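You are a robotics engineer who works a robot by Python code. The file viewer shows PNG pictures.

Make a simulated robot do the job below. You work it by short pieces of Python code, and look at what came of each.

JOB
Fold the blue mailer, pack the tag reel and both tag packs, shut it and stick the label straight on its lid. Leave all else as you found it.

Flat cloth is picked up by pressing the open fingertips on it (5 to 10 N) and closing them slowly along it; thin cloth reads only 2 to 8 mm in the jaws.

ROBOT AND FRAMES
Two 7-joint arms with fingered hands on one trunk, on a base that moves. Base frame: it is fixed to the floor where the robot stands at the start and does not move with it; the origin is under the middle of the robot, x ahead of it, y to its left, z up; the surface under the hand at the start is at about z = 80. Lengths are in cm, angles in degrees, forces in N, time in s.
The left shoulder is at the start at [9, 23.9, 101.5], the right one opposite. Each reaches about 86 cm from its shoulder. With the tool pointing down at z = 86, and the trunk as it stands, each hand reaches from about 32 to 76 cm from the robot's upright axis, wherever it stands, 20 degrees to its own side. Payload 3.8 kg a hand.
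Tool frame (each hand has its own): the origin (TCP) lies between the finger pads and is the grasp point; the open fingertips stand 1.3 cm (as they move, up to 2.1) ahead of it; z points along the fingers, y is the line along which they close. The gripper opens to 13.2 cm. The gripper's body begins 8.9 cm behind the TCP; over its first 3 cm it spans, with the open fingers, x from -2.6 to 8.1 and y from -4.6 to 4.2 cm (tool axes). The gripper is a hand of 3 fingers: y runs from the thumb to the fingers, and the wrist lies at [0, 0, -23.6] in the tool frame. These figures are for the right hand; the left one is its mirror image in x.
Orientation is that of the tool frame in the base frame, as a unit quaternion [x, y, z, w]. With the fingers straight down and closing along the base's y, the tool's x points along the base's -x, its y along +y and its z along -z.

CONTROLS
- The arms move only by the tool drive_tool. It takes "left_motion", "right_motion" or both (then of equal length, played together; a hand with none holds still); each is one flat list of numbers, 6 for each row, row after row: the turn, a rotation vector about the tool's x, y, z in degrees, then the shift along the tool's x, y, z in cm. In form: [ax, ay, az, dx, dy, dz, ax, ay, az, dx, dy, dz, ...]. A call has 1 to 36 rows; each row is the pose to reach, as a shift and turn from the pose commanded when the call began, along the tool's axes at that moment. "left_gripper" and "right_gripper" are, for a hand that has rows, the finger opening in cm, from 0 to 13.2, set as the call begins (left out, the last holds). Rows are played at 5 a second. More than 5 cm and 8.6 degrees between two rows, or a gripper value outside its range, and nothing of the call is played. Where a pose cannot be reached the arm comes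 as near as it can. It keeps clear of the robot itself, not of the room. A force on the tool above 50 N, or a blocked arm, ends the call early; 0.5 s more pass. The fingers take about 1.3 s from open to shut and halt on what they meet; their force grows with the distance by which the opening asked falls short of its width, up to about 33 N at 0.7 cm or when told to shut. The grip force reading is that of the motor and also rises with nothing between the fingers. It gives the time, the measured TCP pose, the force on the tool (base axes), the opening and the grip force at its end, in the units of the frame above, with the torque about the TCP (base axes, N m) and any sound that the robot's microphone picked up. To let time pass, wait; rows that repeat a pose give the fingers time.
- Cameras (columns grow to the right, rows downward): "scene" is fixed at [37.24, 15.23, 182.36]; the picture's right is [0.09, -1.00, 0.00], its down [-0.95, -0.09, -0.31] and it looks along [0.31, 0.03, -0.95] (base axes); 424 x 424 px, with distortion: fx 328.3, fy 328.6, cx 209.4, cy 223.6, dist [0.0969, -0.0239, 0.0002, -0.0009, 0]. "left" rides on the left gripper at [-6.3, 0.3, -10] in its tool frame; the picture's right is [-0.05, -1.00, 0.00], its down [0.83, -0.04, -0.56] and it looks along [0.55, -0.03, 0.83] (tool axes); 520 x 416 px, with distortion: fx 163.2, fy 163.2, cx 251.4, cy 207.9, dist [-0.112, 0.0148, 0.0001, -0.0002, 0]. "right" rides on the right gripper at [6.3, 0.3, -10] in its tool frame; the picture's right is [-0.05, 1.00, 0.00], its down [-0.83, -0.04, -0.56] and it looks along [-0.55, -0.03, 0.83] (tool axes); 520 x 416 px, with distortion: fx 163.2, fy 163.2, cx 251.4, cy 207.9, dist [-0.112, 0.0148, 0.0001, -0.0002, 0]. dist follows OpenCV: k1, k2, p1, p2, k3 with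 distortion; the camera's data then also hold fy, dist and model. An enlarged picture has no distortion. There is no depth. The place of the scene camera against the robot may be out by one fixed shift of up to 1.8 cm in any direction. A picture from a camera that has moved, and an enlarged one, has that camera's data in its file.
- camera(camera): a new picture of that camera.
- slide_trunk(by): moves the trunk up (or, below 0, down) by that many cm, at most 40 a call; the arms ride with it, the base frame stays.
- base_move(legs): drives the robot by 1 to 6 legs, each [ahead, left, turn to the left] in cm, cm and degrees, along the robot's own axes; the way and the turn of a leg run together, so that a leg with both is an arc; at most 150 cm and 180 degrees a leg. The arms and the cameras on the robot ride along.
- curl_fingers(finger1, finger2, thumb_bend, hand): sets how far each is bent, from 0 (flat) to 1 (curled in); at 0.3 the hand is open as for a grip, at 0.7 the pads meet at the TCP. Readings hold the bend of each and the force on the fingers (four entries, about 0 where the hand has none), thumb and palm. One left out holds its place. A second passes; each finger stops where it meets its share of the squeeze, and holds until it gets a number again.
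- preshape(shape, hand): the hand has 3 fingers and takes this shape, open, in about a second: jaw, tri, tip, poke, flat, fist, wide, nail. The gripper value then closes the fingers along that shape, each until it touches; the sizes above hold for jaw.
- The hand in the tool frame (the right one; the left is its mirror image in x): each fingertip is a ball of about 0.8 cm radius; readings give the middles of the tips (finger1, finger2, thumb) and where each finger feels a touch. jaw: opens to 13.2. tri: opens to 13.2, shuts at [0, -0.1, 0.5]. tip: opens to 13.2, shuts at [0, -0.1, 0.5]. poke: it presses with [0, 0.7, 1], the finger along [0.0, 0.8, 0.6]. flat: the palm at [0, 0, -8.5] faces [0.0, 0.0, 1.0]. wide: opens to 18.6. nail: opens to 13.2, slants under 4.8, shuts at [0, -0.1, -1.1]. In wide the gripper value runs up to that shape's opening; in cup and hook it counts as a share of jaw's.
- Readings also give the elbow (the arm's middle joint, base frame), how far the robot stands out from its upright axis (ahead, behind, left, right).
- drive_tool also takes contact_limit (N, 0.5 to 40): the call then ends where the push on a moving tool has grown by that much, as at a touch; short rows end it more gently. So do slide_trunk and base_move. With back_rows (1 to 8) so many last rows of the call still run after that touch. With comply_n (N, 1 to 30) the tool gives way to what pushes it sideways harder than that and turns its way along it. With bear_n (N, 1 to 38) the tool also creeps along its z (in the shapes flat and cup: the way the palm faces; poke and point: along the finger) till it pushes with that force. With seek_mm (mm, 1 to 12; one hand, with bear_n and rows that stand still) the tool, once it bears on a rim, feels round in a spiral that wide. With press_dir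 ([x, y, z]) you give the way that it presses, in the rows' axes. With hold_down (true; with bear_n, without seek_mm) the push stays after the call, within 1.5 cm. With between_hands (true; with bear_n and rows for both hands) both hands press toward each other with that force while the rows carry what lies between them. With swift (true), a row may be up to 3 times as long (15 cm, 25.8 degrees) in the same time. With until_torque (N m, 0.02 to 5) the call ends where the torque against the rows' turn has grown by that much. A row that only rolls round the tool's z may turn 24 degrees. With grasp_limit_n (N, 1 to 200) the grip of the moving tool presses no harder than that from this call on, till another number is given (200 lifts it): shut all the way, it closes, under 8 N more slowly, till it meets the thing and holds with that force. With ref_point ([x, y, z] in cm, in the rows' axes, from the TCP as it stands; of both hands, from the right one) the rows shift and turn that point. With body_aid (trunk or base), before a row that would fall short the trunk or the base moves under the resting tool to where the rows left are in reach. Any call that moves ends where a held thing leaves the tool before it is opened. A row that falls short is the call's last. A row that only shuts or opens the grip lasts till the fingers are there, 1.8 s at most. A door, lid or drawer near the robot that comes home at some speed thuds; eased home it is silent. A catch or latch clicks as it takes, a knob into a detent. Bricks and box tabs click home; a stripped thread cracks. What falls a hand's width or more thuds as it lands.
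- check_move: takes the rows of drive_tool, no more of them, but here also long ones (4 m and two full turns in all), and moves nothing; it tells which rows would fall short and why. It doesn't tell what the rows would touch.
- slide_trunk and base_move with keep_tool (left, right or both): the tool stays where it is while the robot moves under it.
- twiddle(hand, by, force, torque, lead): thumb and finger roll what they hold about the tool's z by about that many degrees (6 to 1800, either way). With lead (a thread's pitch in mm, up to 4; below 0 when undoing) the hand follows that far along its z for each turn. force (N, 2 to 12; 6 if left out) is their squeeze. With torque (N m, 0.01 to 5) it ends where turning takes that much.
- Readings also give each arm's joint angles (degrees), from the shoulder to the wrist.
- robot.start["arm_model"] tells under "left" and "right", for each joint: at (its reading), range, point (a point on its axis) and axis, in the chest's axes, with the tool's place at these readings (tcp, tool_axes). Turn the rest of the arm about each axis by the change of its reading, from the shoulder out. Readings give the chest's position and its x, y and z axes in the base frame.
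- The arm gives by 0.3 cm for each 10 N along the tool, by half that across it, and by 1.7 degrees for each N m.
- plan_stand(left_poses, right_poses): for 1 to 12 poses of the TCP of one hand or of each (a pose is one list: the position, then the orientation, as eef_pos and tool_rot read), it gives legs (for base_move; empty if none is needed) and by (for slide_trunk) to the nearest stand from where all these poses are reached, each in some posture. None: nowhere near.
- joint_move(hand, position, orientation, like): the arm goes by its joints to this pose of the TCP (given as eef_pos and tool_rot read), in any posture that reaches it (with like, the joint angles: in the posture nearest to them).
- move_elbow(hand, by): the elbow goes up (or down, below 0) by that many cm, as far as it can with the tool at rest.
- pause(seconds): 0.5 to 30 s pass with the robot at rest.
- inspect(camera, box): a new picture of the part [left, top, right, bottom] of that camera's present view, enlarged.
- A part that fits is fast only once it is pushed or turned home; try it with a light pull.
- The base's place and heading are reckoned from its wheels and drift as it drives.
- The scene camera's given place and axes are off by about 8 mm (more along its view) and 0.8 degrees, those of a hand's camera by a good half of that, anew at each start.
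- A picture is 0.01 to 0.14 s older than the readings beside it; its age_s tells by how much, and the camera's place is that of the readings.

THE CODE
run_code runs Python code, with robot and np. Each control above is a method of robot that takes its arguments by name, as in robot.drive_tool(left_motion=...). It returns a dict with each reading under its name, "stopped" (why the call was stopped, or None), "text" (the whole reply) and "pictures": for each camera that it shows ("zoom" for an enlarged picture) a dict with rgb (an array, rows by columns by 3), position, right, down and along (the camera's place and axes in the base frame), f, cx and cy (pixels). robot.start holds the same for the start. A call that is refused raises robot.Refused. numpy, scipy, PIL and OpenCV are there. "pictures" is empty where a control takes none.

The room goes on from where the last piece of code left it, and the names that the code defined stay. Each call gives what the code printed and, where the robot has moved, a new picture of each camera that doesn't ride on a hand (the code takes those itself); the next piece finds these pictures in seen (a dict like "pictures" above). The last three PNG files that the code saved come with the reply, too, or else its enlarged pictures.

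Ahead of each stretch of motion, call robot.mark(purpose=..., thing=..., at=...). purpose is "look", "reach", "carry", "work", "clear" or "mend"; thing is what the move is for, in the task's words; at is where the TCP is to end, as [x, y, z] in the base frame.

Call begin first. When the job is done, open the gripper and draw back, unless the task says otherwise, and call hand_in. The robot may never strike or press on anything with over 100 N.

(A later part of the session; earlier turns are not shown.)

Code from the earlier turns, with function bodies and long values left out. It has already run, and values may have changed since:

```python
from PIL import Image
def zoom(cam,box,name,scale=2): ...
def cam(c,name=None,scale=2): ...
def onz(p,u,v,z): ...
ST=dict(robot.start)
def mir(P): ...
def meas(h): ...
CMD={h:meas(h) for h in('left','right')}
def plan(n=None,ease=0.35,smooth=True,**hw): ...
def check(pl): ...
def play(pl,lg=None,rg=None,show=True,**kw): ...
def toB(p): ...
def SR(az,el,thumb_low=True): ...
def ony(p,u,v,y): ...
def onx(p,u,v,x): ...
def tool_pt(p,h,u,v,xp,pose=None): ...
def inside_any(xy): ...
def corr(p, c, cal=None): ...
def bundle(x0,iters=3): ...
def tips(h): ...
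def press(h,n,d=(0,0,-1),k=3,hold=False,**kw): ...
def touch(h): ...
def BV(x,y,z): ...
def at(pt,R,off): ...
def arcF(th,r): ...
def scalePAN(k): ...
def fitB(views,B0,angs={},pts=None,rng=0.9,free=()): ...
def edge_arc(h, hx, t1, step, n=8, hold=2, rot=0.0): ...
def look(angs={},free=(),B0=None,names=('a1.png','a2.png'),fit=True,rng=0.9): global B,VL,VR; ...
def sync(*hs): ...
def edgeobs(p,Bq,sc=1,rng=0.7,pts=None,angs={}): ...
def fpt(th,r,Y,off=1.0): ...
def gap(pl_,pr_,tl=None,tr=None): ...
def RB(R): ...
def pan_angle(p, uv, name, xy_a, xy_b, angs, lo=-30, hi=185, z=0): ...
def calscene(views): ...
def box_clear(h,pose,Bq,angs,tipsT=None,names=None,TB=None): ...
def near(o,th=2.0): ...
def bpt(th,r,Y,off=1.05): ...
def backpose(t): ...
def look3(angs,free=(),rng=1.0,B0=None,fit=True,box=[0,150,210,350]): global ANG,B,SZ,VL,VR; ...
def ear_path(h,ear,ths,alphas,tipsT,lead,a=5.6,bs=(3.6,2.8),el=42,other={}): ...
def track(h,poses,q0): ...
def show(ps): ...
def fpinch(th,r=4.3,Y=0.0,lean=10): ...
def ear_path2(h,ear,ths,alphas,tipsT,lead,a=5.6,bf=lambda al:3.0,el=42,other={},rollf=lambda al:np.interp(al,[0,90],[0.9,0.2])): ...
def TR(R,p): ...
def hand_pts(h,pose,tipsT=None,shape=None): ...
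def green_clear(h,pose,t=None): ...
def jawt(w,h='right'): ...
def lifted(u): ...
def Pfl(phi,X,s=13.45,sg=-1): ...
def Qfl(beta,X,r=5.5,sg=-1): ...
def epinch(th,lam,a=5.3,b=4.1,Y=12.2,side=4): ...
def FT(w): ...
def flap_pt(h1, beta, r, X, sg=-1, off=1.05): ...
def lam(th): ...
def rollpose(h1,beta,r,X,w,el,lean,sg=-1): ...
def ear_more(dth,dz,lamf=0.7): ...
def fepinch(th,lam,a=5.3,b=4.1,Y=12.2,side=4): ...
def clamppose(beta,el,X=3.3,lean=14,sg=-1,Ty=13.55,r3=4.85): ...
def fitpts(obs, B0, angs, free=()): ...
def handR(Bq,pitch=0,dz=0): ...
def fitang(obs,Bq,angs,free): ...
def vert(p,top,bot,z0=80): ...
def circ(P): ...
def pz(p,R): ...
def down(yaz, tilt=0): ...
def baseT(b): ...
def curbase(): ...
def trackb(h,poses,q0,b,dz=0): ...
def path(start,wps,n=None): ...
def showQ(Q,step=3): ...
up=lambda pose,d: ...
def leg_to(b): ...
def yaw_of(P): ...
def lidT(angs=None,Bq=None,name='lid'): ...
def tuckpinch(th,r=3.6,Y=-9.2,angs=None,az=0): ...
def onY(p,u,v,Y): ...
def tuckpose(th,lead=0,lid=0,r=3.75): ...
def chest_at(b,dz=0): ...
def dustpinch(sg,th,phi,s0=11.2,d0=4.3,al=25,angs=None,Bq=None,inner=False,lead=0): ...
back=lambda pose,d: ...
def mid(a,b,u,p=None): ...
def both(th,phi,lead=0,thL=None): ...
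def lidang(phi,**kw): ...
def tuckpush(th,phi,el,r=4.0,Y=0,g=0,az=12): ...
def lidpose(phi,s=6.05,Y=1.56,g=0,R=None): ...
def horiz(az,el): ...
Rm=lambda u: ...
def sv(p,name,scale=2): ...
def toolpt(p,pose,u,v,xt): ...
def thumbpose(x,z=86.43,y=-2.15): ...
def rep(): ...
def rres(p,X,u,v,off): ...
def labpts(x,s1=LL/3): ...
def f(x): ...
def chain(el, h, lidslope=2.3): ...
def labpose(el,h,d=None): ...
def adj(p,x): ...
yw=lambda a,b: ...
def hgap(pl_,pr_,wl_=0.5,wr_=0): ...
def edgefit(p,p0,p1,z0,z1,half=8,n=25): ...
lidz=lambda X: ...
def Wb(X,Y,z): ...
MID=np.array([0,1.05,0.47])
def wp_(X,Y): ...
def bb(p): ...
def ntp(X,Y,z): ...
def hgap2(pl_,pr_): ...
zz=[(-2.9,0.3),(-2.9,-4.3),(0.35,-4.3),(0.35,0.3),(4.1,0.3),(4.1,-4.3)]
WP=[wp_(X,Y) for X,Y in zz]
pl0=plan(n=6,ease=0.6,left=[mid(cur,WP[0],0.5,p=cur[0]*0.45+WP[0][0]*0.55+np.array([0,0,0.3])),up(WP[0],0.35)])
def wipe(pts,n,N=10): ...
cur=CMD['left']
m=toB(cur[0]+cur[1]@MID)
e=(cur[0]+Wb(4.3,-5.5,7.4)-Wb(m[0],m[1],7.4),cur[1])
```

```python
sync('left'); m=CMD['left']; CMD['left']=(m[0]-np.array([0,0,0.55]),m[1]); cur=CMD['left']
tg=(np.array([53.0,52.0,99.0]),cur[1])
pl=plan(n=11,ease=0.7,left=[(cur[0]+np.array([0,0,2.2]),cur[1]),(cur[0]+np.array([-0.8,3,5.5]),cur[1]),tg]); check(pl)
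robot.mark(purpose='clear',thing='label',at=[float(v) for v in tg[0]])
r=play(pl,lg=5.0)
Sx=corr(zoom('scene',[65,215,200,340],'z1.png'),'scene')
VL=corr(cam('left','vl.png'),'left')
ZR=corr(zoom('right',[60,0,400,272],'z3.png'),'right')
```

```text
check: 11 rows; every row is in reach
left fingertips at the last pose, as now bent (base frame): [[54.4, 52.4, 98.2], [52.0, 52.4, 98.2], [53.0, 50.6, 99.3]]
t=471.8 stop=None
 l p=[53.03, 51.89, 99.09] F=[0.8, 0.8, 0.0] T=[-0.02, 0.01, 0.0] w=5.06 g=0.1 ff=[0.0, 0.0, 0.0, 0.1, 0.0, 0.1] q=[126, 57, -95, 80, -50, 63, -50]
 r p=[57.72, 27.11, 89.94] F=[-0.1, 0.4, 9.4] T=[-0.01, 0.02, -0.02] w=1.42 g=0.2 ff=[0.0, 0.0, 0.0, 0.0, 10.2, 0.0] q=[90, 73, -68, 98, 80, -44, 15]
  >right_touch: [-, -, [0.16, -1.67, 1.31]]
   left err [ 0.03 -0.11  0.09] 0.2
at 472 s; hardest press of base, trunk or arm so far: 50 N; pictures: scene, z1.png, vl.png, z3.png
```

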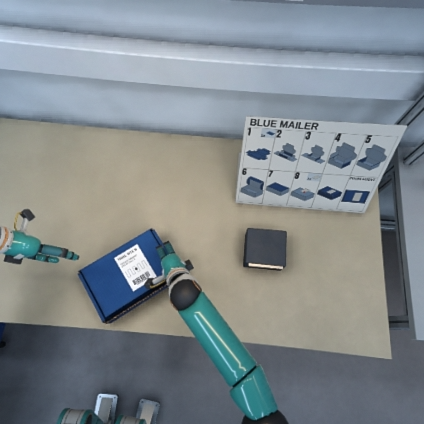

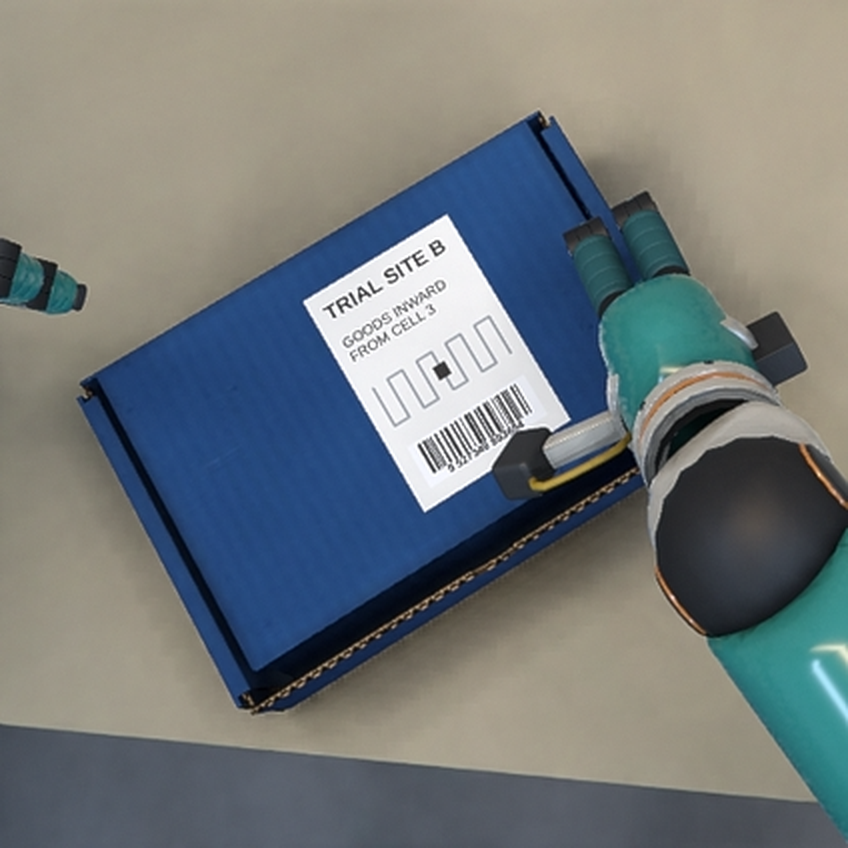

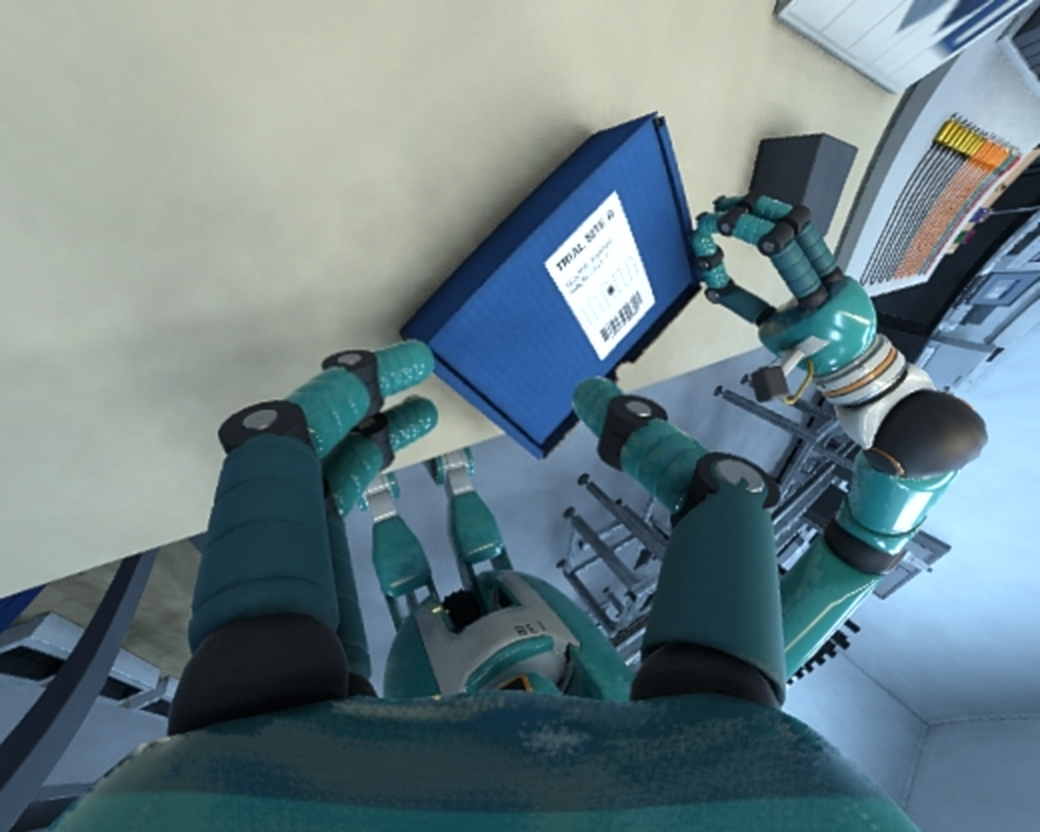

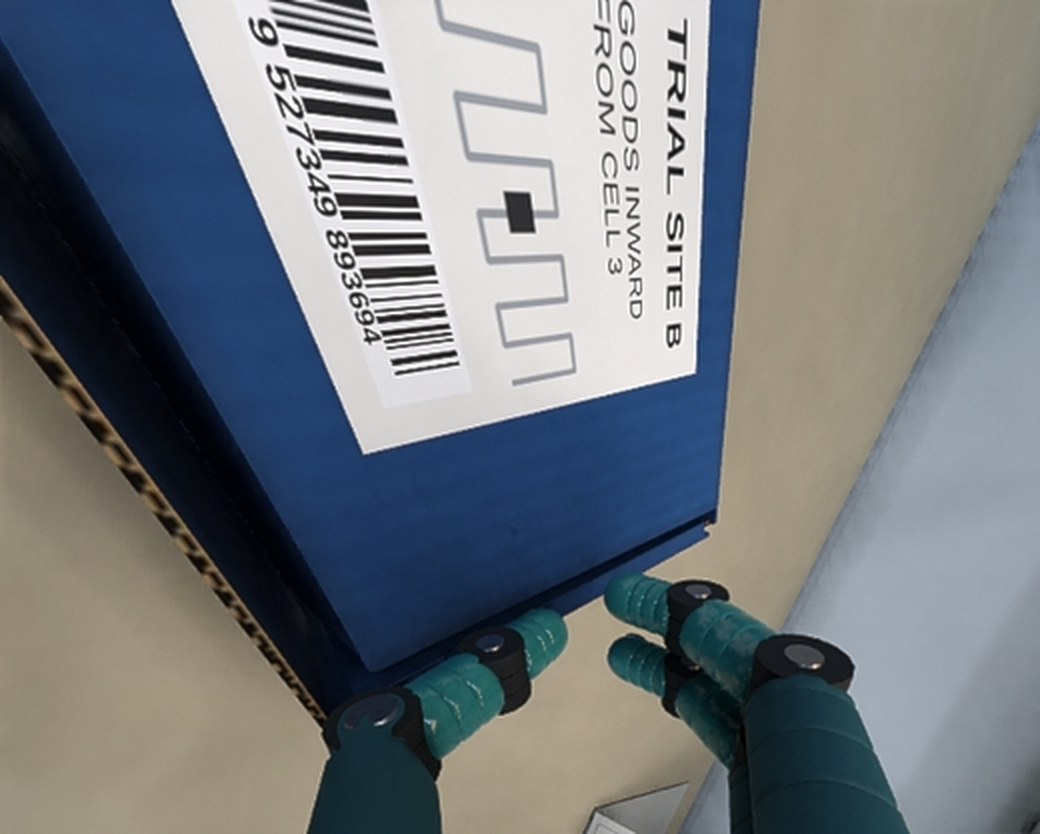

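```python
sync('right'); m=CMD['right']; CMD['right']=(m[0]-np.array([0,0,0.5]),m[1]); cur=CMD['right']
tg=(np.array([50.0,13.0,101.0]),horiz(15,45))
pl=plan(n=12,ease=0.7,right=[(cur[0]+np.array([0,0,2.6]),cur[1]),mid(cur,tg,0.2,p=cur[0]+np.array([-0.8,-2.2,6.5])),tg]); check(pl)
showQ(trackb('right',pl['right'],ST['right_joint angles'],curbase()),4)
robot.mark(purpose='clear',thing='blue mailer',at=[float(v) for v in tg[0]])
P=pl['right']
r=play({'right':P[:4]},show=False)
r=play({'right':P[4:]},rg=7.0,grasp_limit_n=200); print(ST['right_elbow'])
Sx=corr(zoom('scene',[65,215,200,340],'z1.png'),'scene')
ps=cam('scene','s0.png')
VR=corr(cam('right','vr.png'),'right')
```

```text
check: 12 rows; every row is in reach
right fingertips at the last pose, as now bent (base frame): [[50.8, 14.4, 101.6], [51.4, 12.1, 101.6], [49.0, 12.7, 99.7]]
0 [ 91  73 -68  98  80 -45  15] 0.0 [ 21.   1. 111.]
4 [ 94  80 -65 102  83 -49  19] 0.01 [ 18.  -1. 114.]
8 [ 93  94 -63 111  84 -48  25] 0.01 [ 11.  -4. 117.]
11 [ 91 103 -64 115  86 -44  25] 0.0 [  7.  -5. 119.]
t=475.7 stop=None
 l p=[52.99, 51.76, 98.88] F=[0.3, 0.2, -0.5] T=[0.0, 0.0, 0.02] w=5.06 g=0.0 ff=[0.0, 0.0, 0.0, 0.1, 0.0, 0.0] q=[126, 56, -95, 80, -50, 63, -50]
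 r p=[49.76, 12.88, 100.94] F=[-0.2, -0.1, 0.3] T=[-0.02, 0.0, 0.03] w=6.85 g=0.2 ff=[0.1, 0.0, 0.1, 0.0, 0.0, 0.0] q=[87, 103, -60, 115, 86, -44, 25]
   right err [-0.24 -0.12 -0.06] 0.4
[7.0, -4.72, 119.15]
at 476 s; hardest press of base, trunk or arm so far: 50 N; pictures: scene, z1.png, s0.png, vr.png
```

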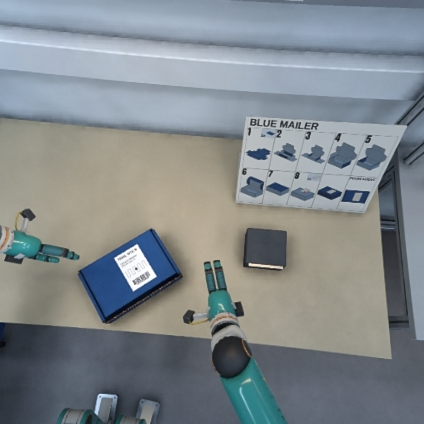

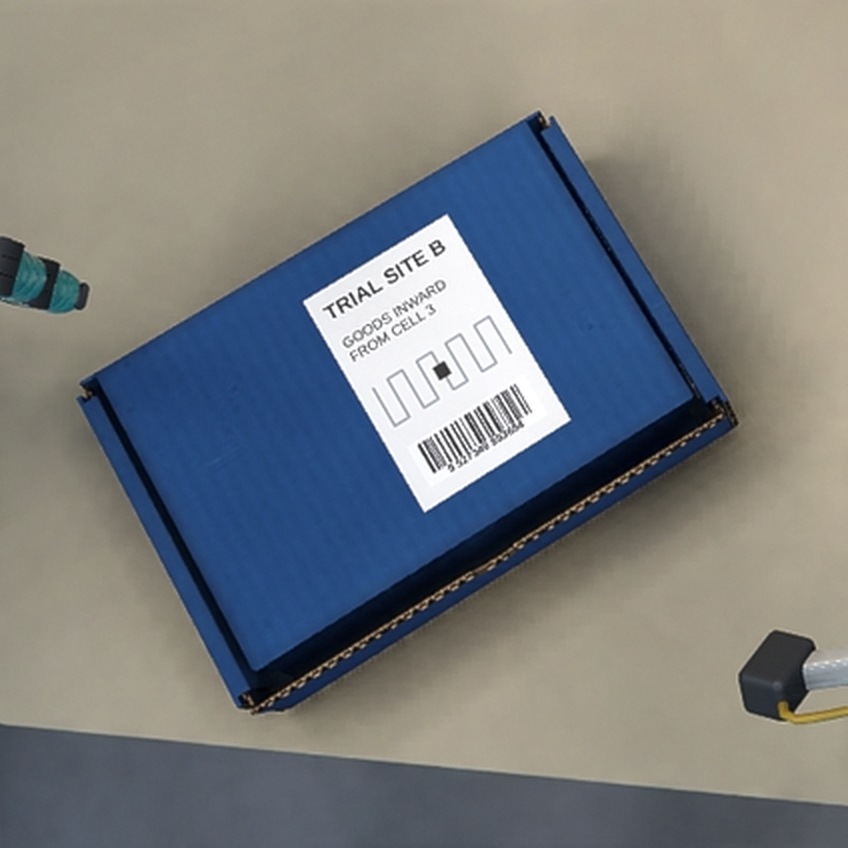

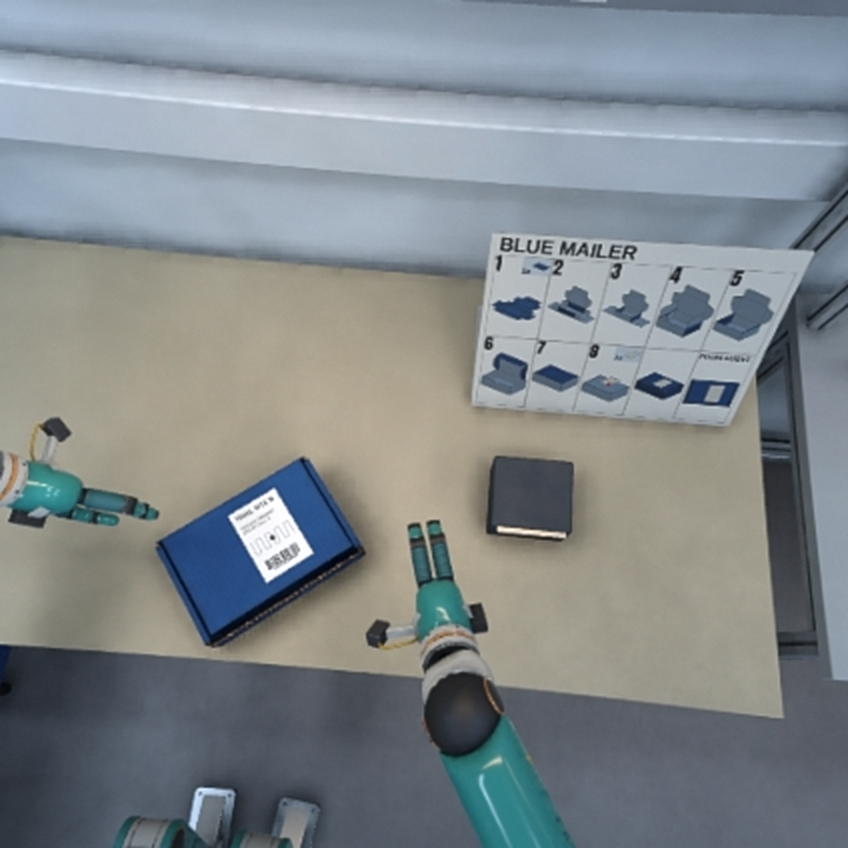

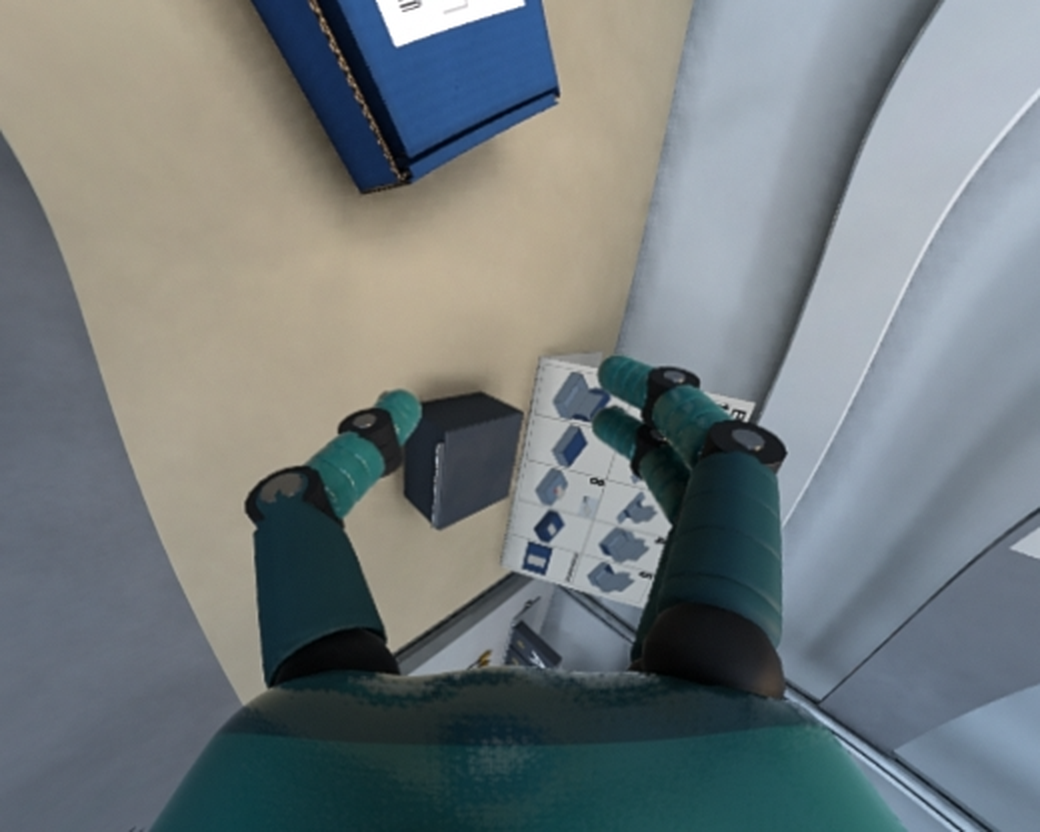

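```python
zl_=lambda X:80.25+lidz(X)
e_lr=edgefit(Sx,(447,214),(570,420),87.85,87.4); e_ll=edgefit(Sx,(303,300),(424,512),87.85,87.4); e_lf=edgefit(Sx,(303,300),(447,214),87.85,87.85); e_ln=edgefit(Sx,(424,512),(570,420),87.4,87.4)
e_b=edgefit(Sx,(80,384),(539,111),87.9,87.9)
print(e_lr,e_ll,e_lf,e_ln,e_b)
Cn=np.array([onz(Sx,u/2,v/2,z) for u,v,z in [(303,300,87.85),(447,214,87.85),(570,420,87.4),(424,512,87.4)]])
print(np.round([toB(c-np.array([-0.05,0.15,0])) for c in Cn],2))
Zr=corr(zoom('right',[115,0,295,110],'z2.png'),'right')
Zs_=corr(zoom('scene',[140,222,192,286],'z3.png'),'scene')
s0=robot.start['pictures']['scene']['rgb']; im=np.concatenate([s0[100:300,200:424],ps['rgb'][100:300,200:424]],1); Image.fromarray(im).resize((im.shape[1]*2,im.shape[0]*2),Image.LANCZOS).save('z1.png')
```

```text
(38.01, array([55.65, 33.43, 87.62])) (37.92, array([50.98, 39.45, 87.62])) (128.03, array([57.87, 39.96, 87.85])) (128.03, array([48.88, 33.02, 87.4 ])) (127.63, array([58.15, 43.06, 87.9 ]))
[[ 6.43  1.64  7.6 ]
 [ 6.43 -5.92  7.6 ]
 [-4.91 -5.93  7.15]
 [-4.95  1.64  7.15]]
at 476 s; hardest press of base, trunk or arm so far: 50 N; pictures: z2.png, z3.png, z1.png
```

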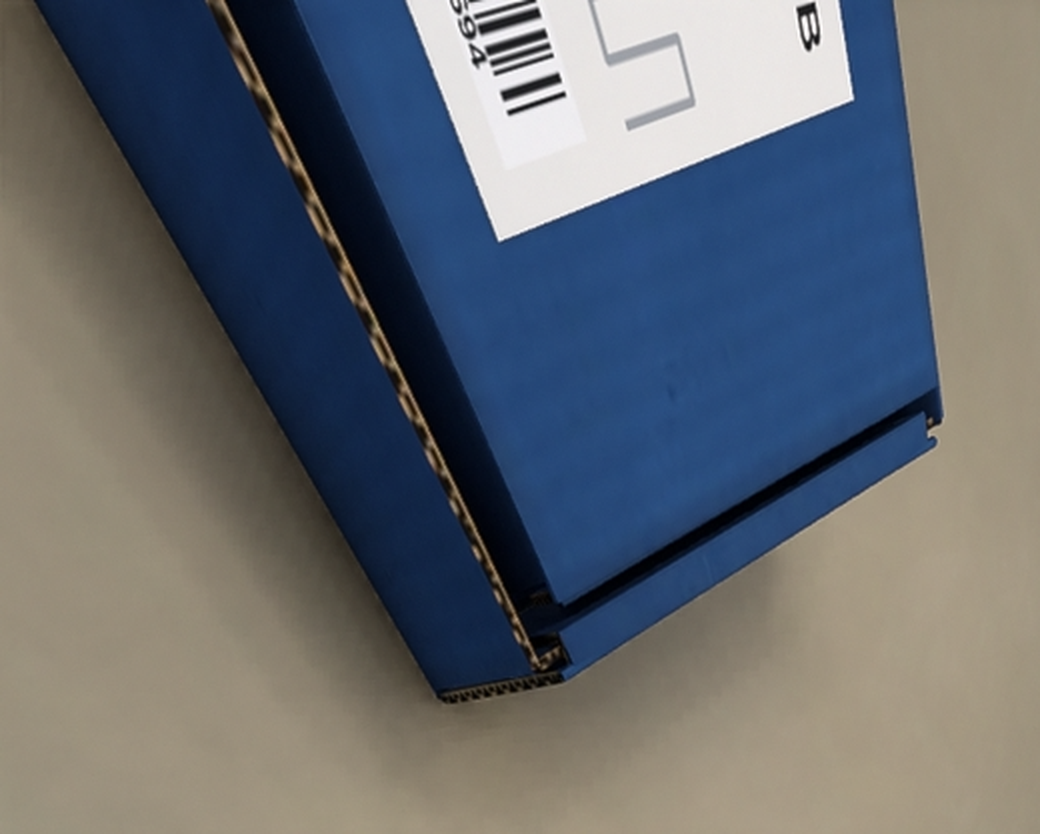

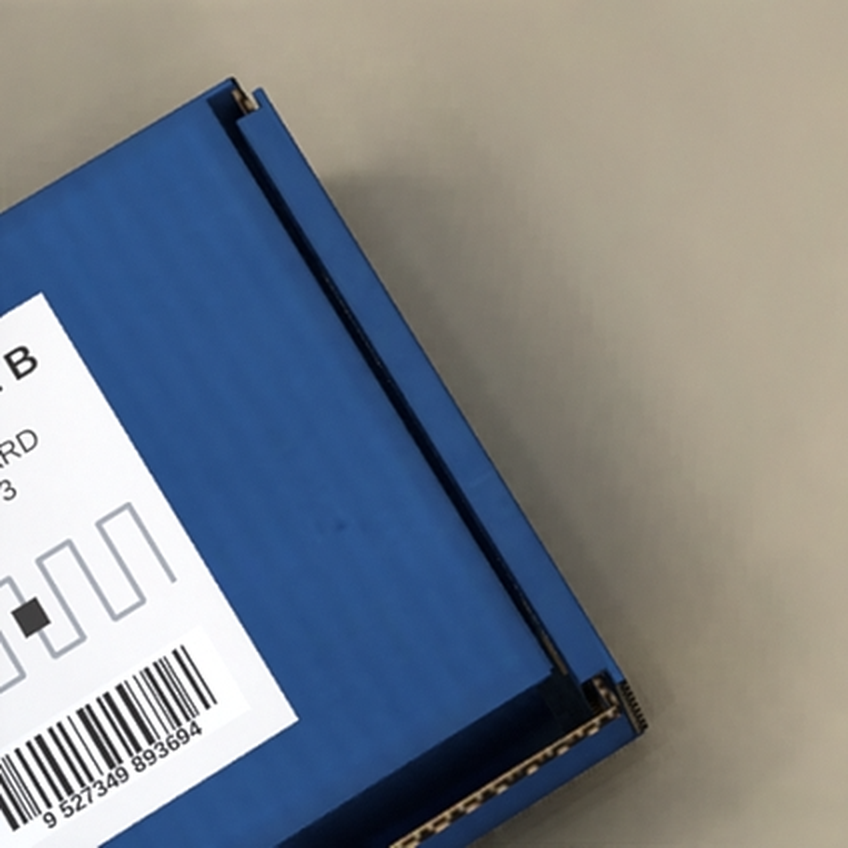

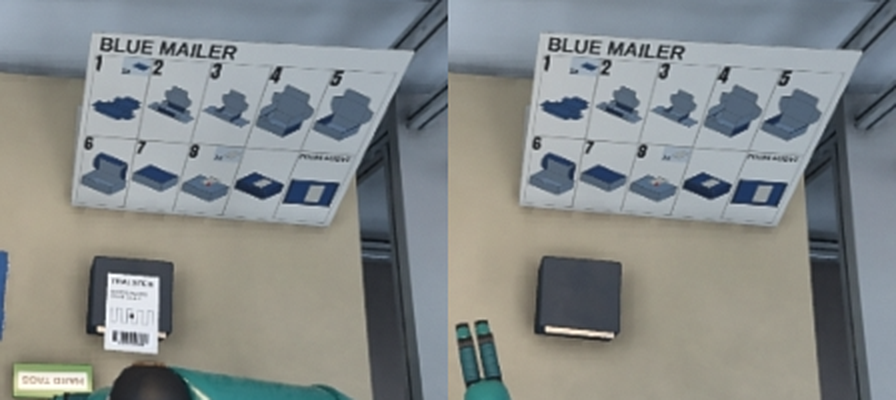

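Request:
hand_in()

```text
Handed in.
```

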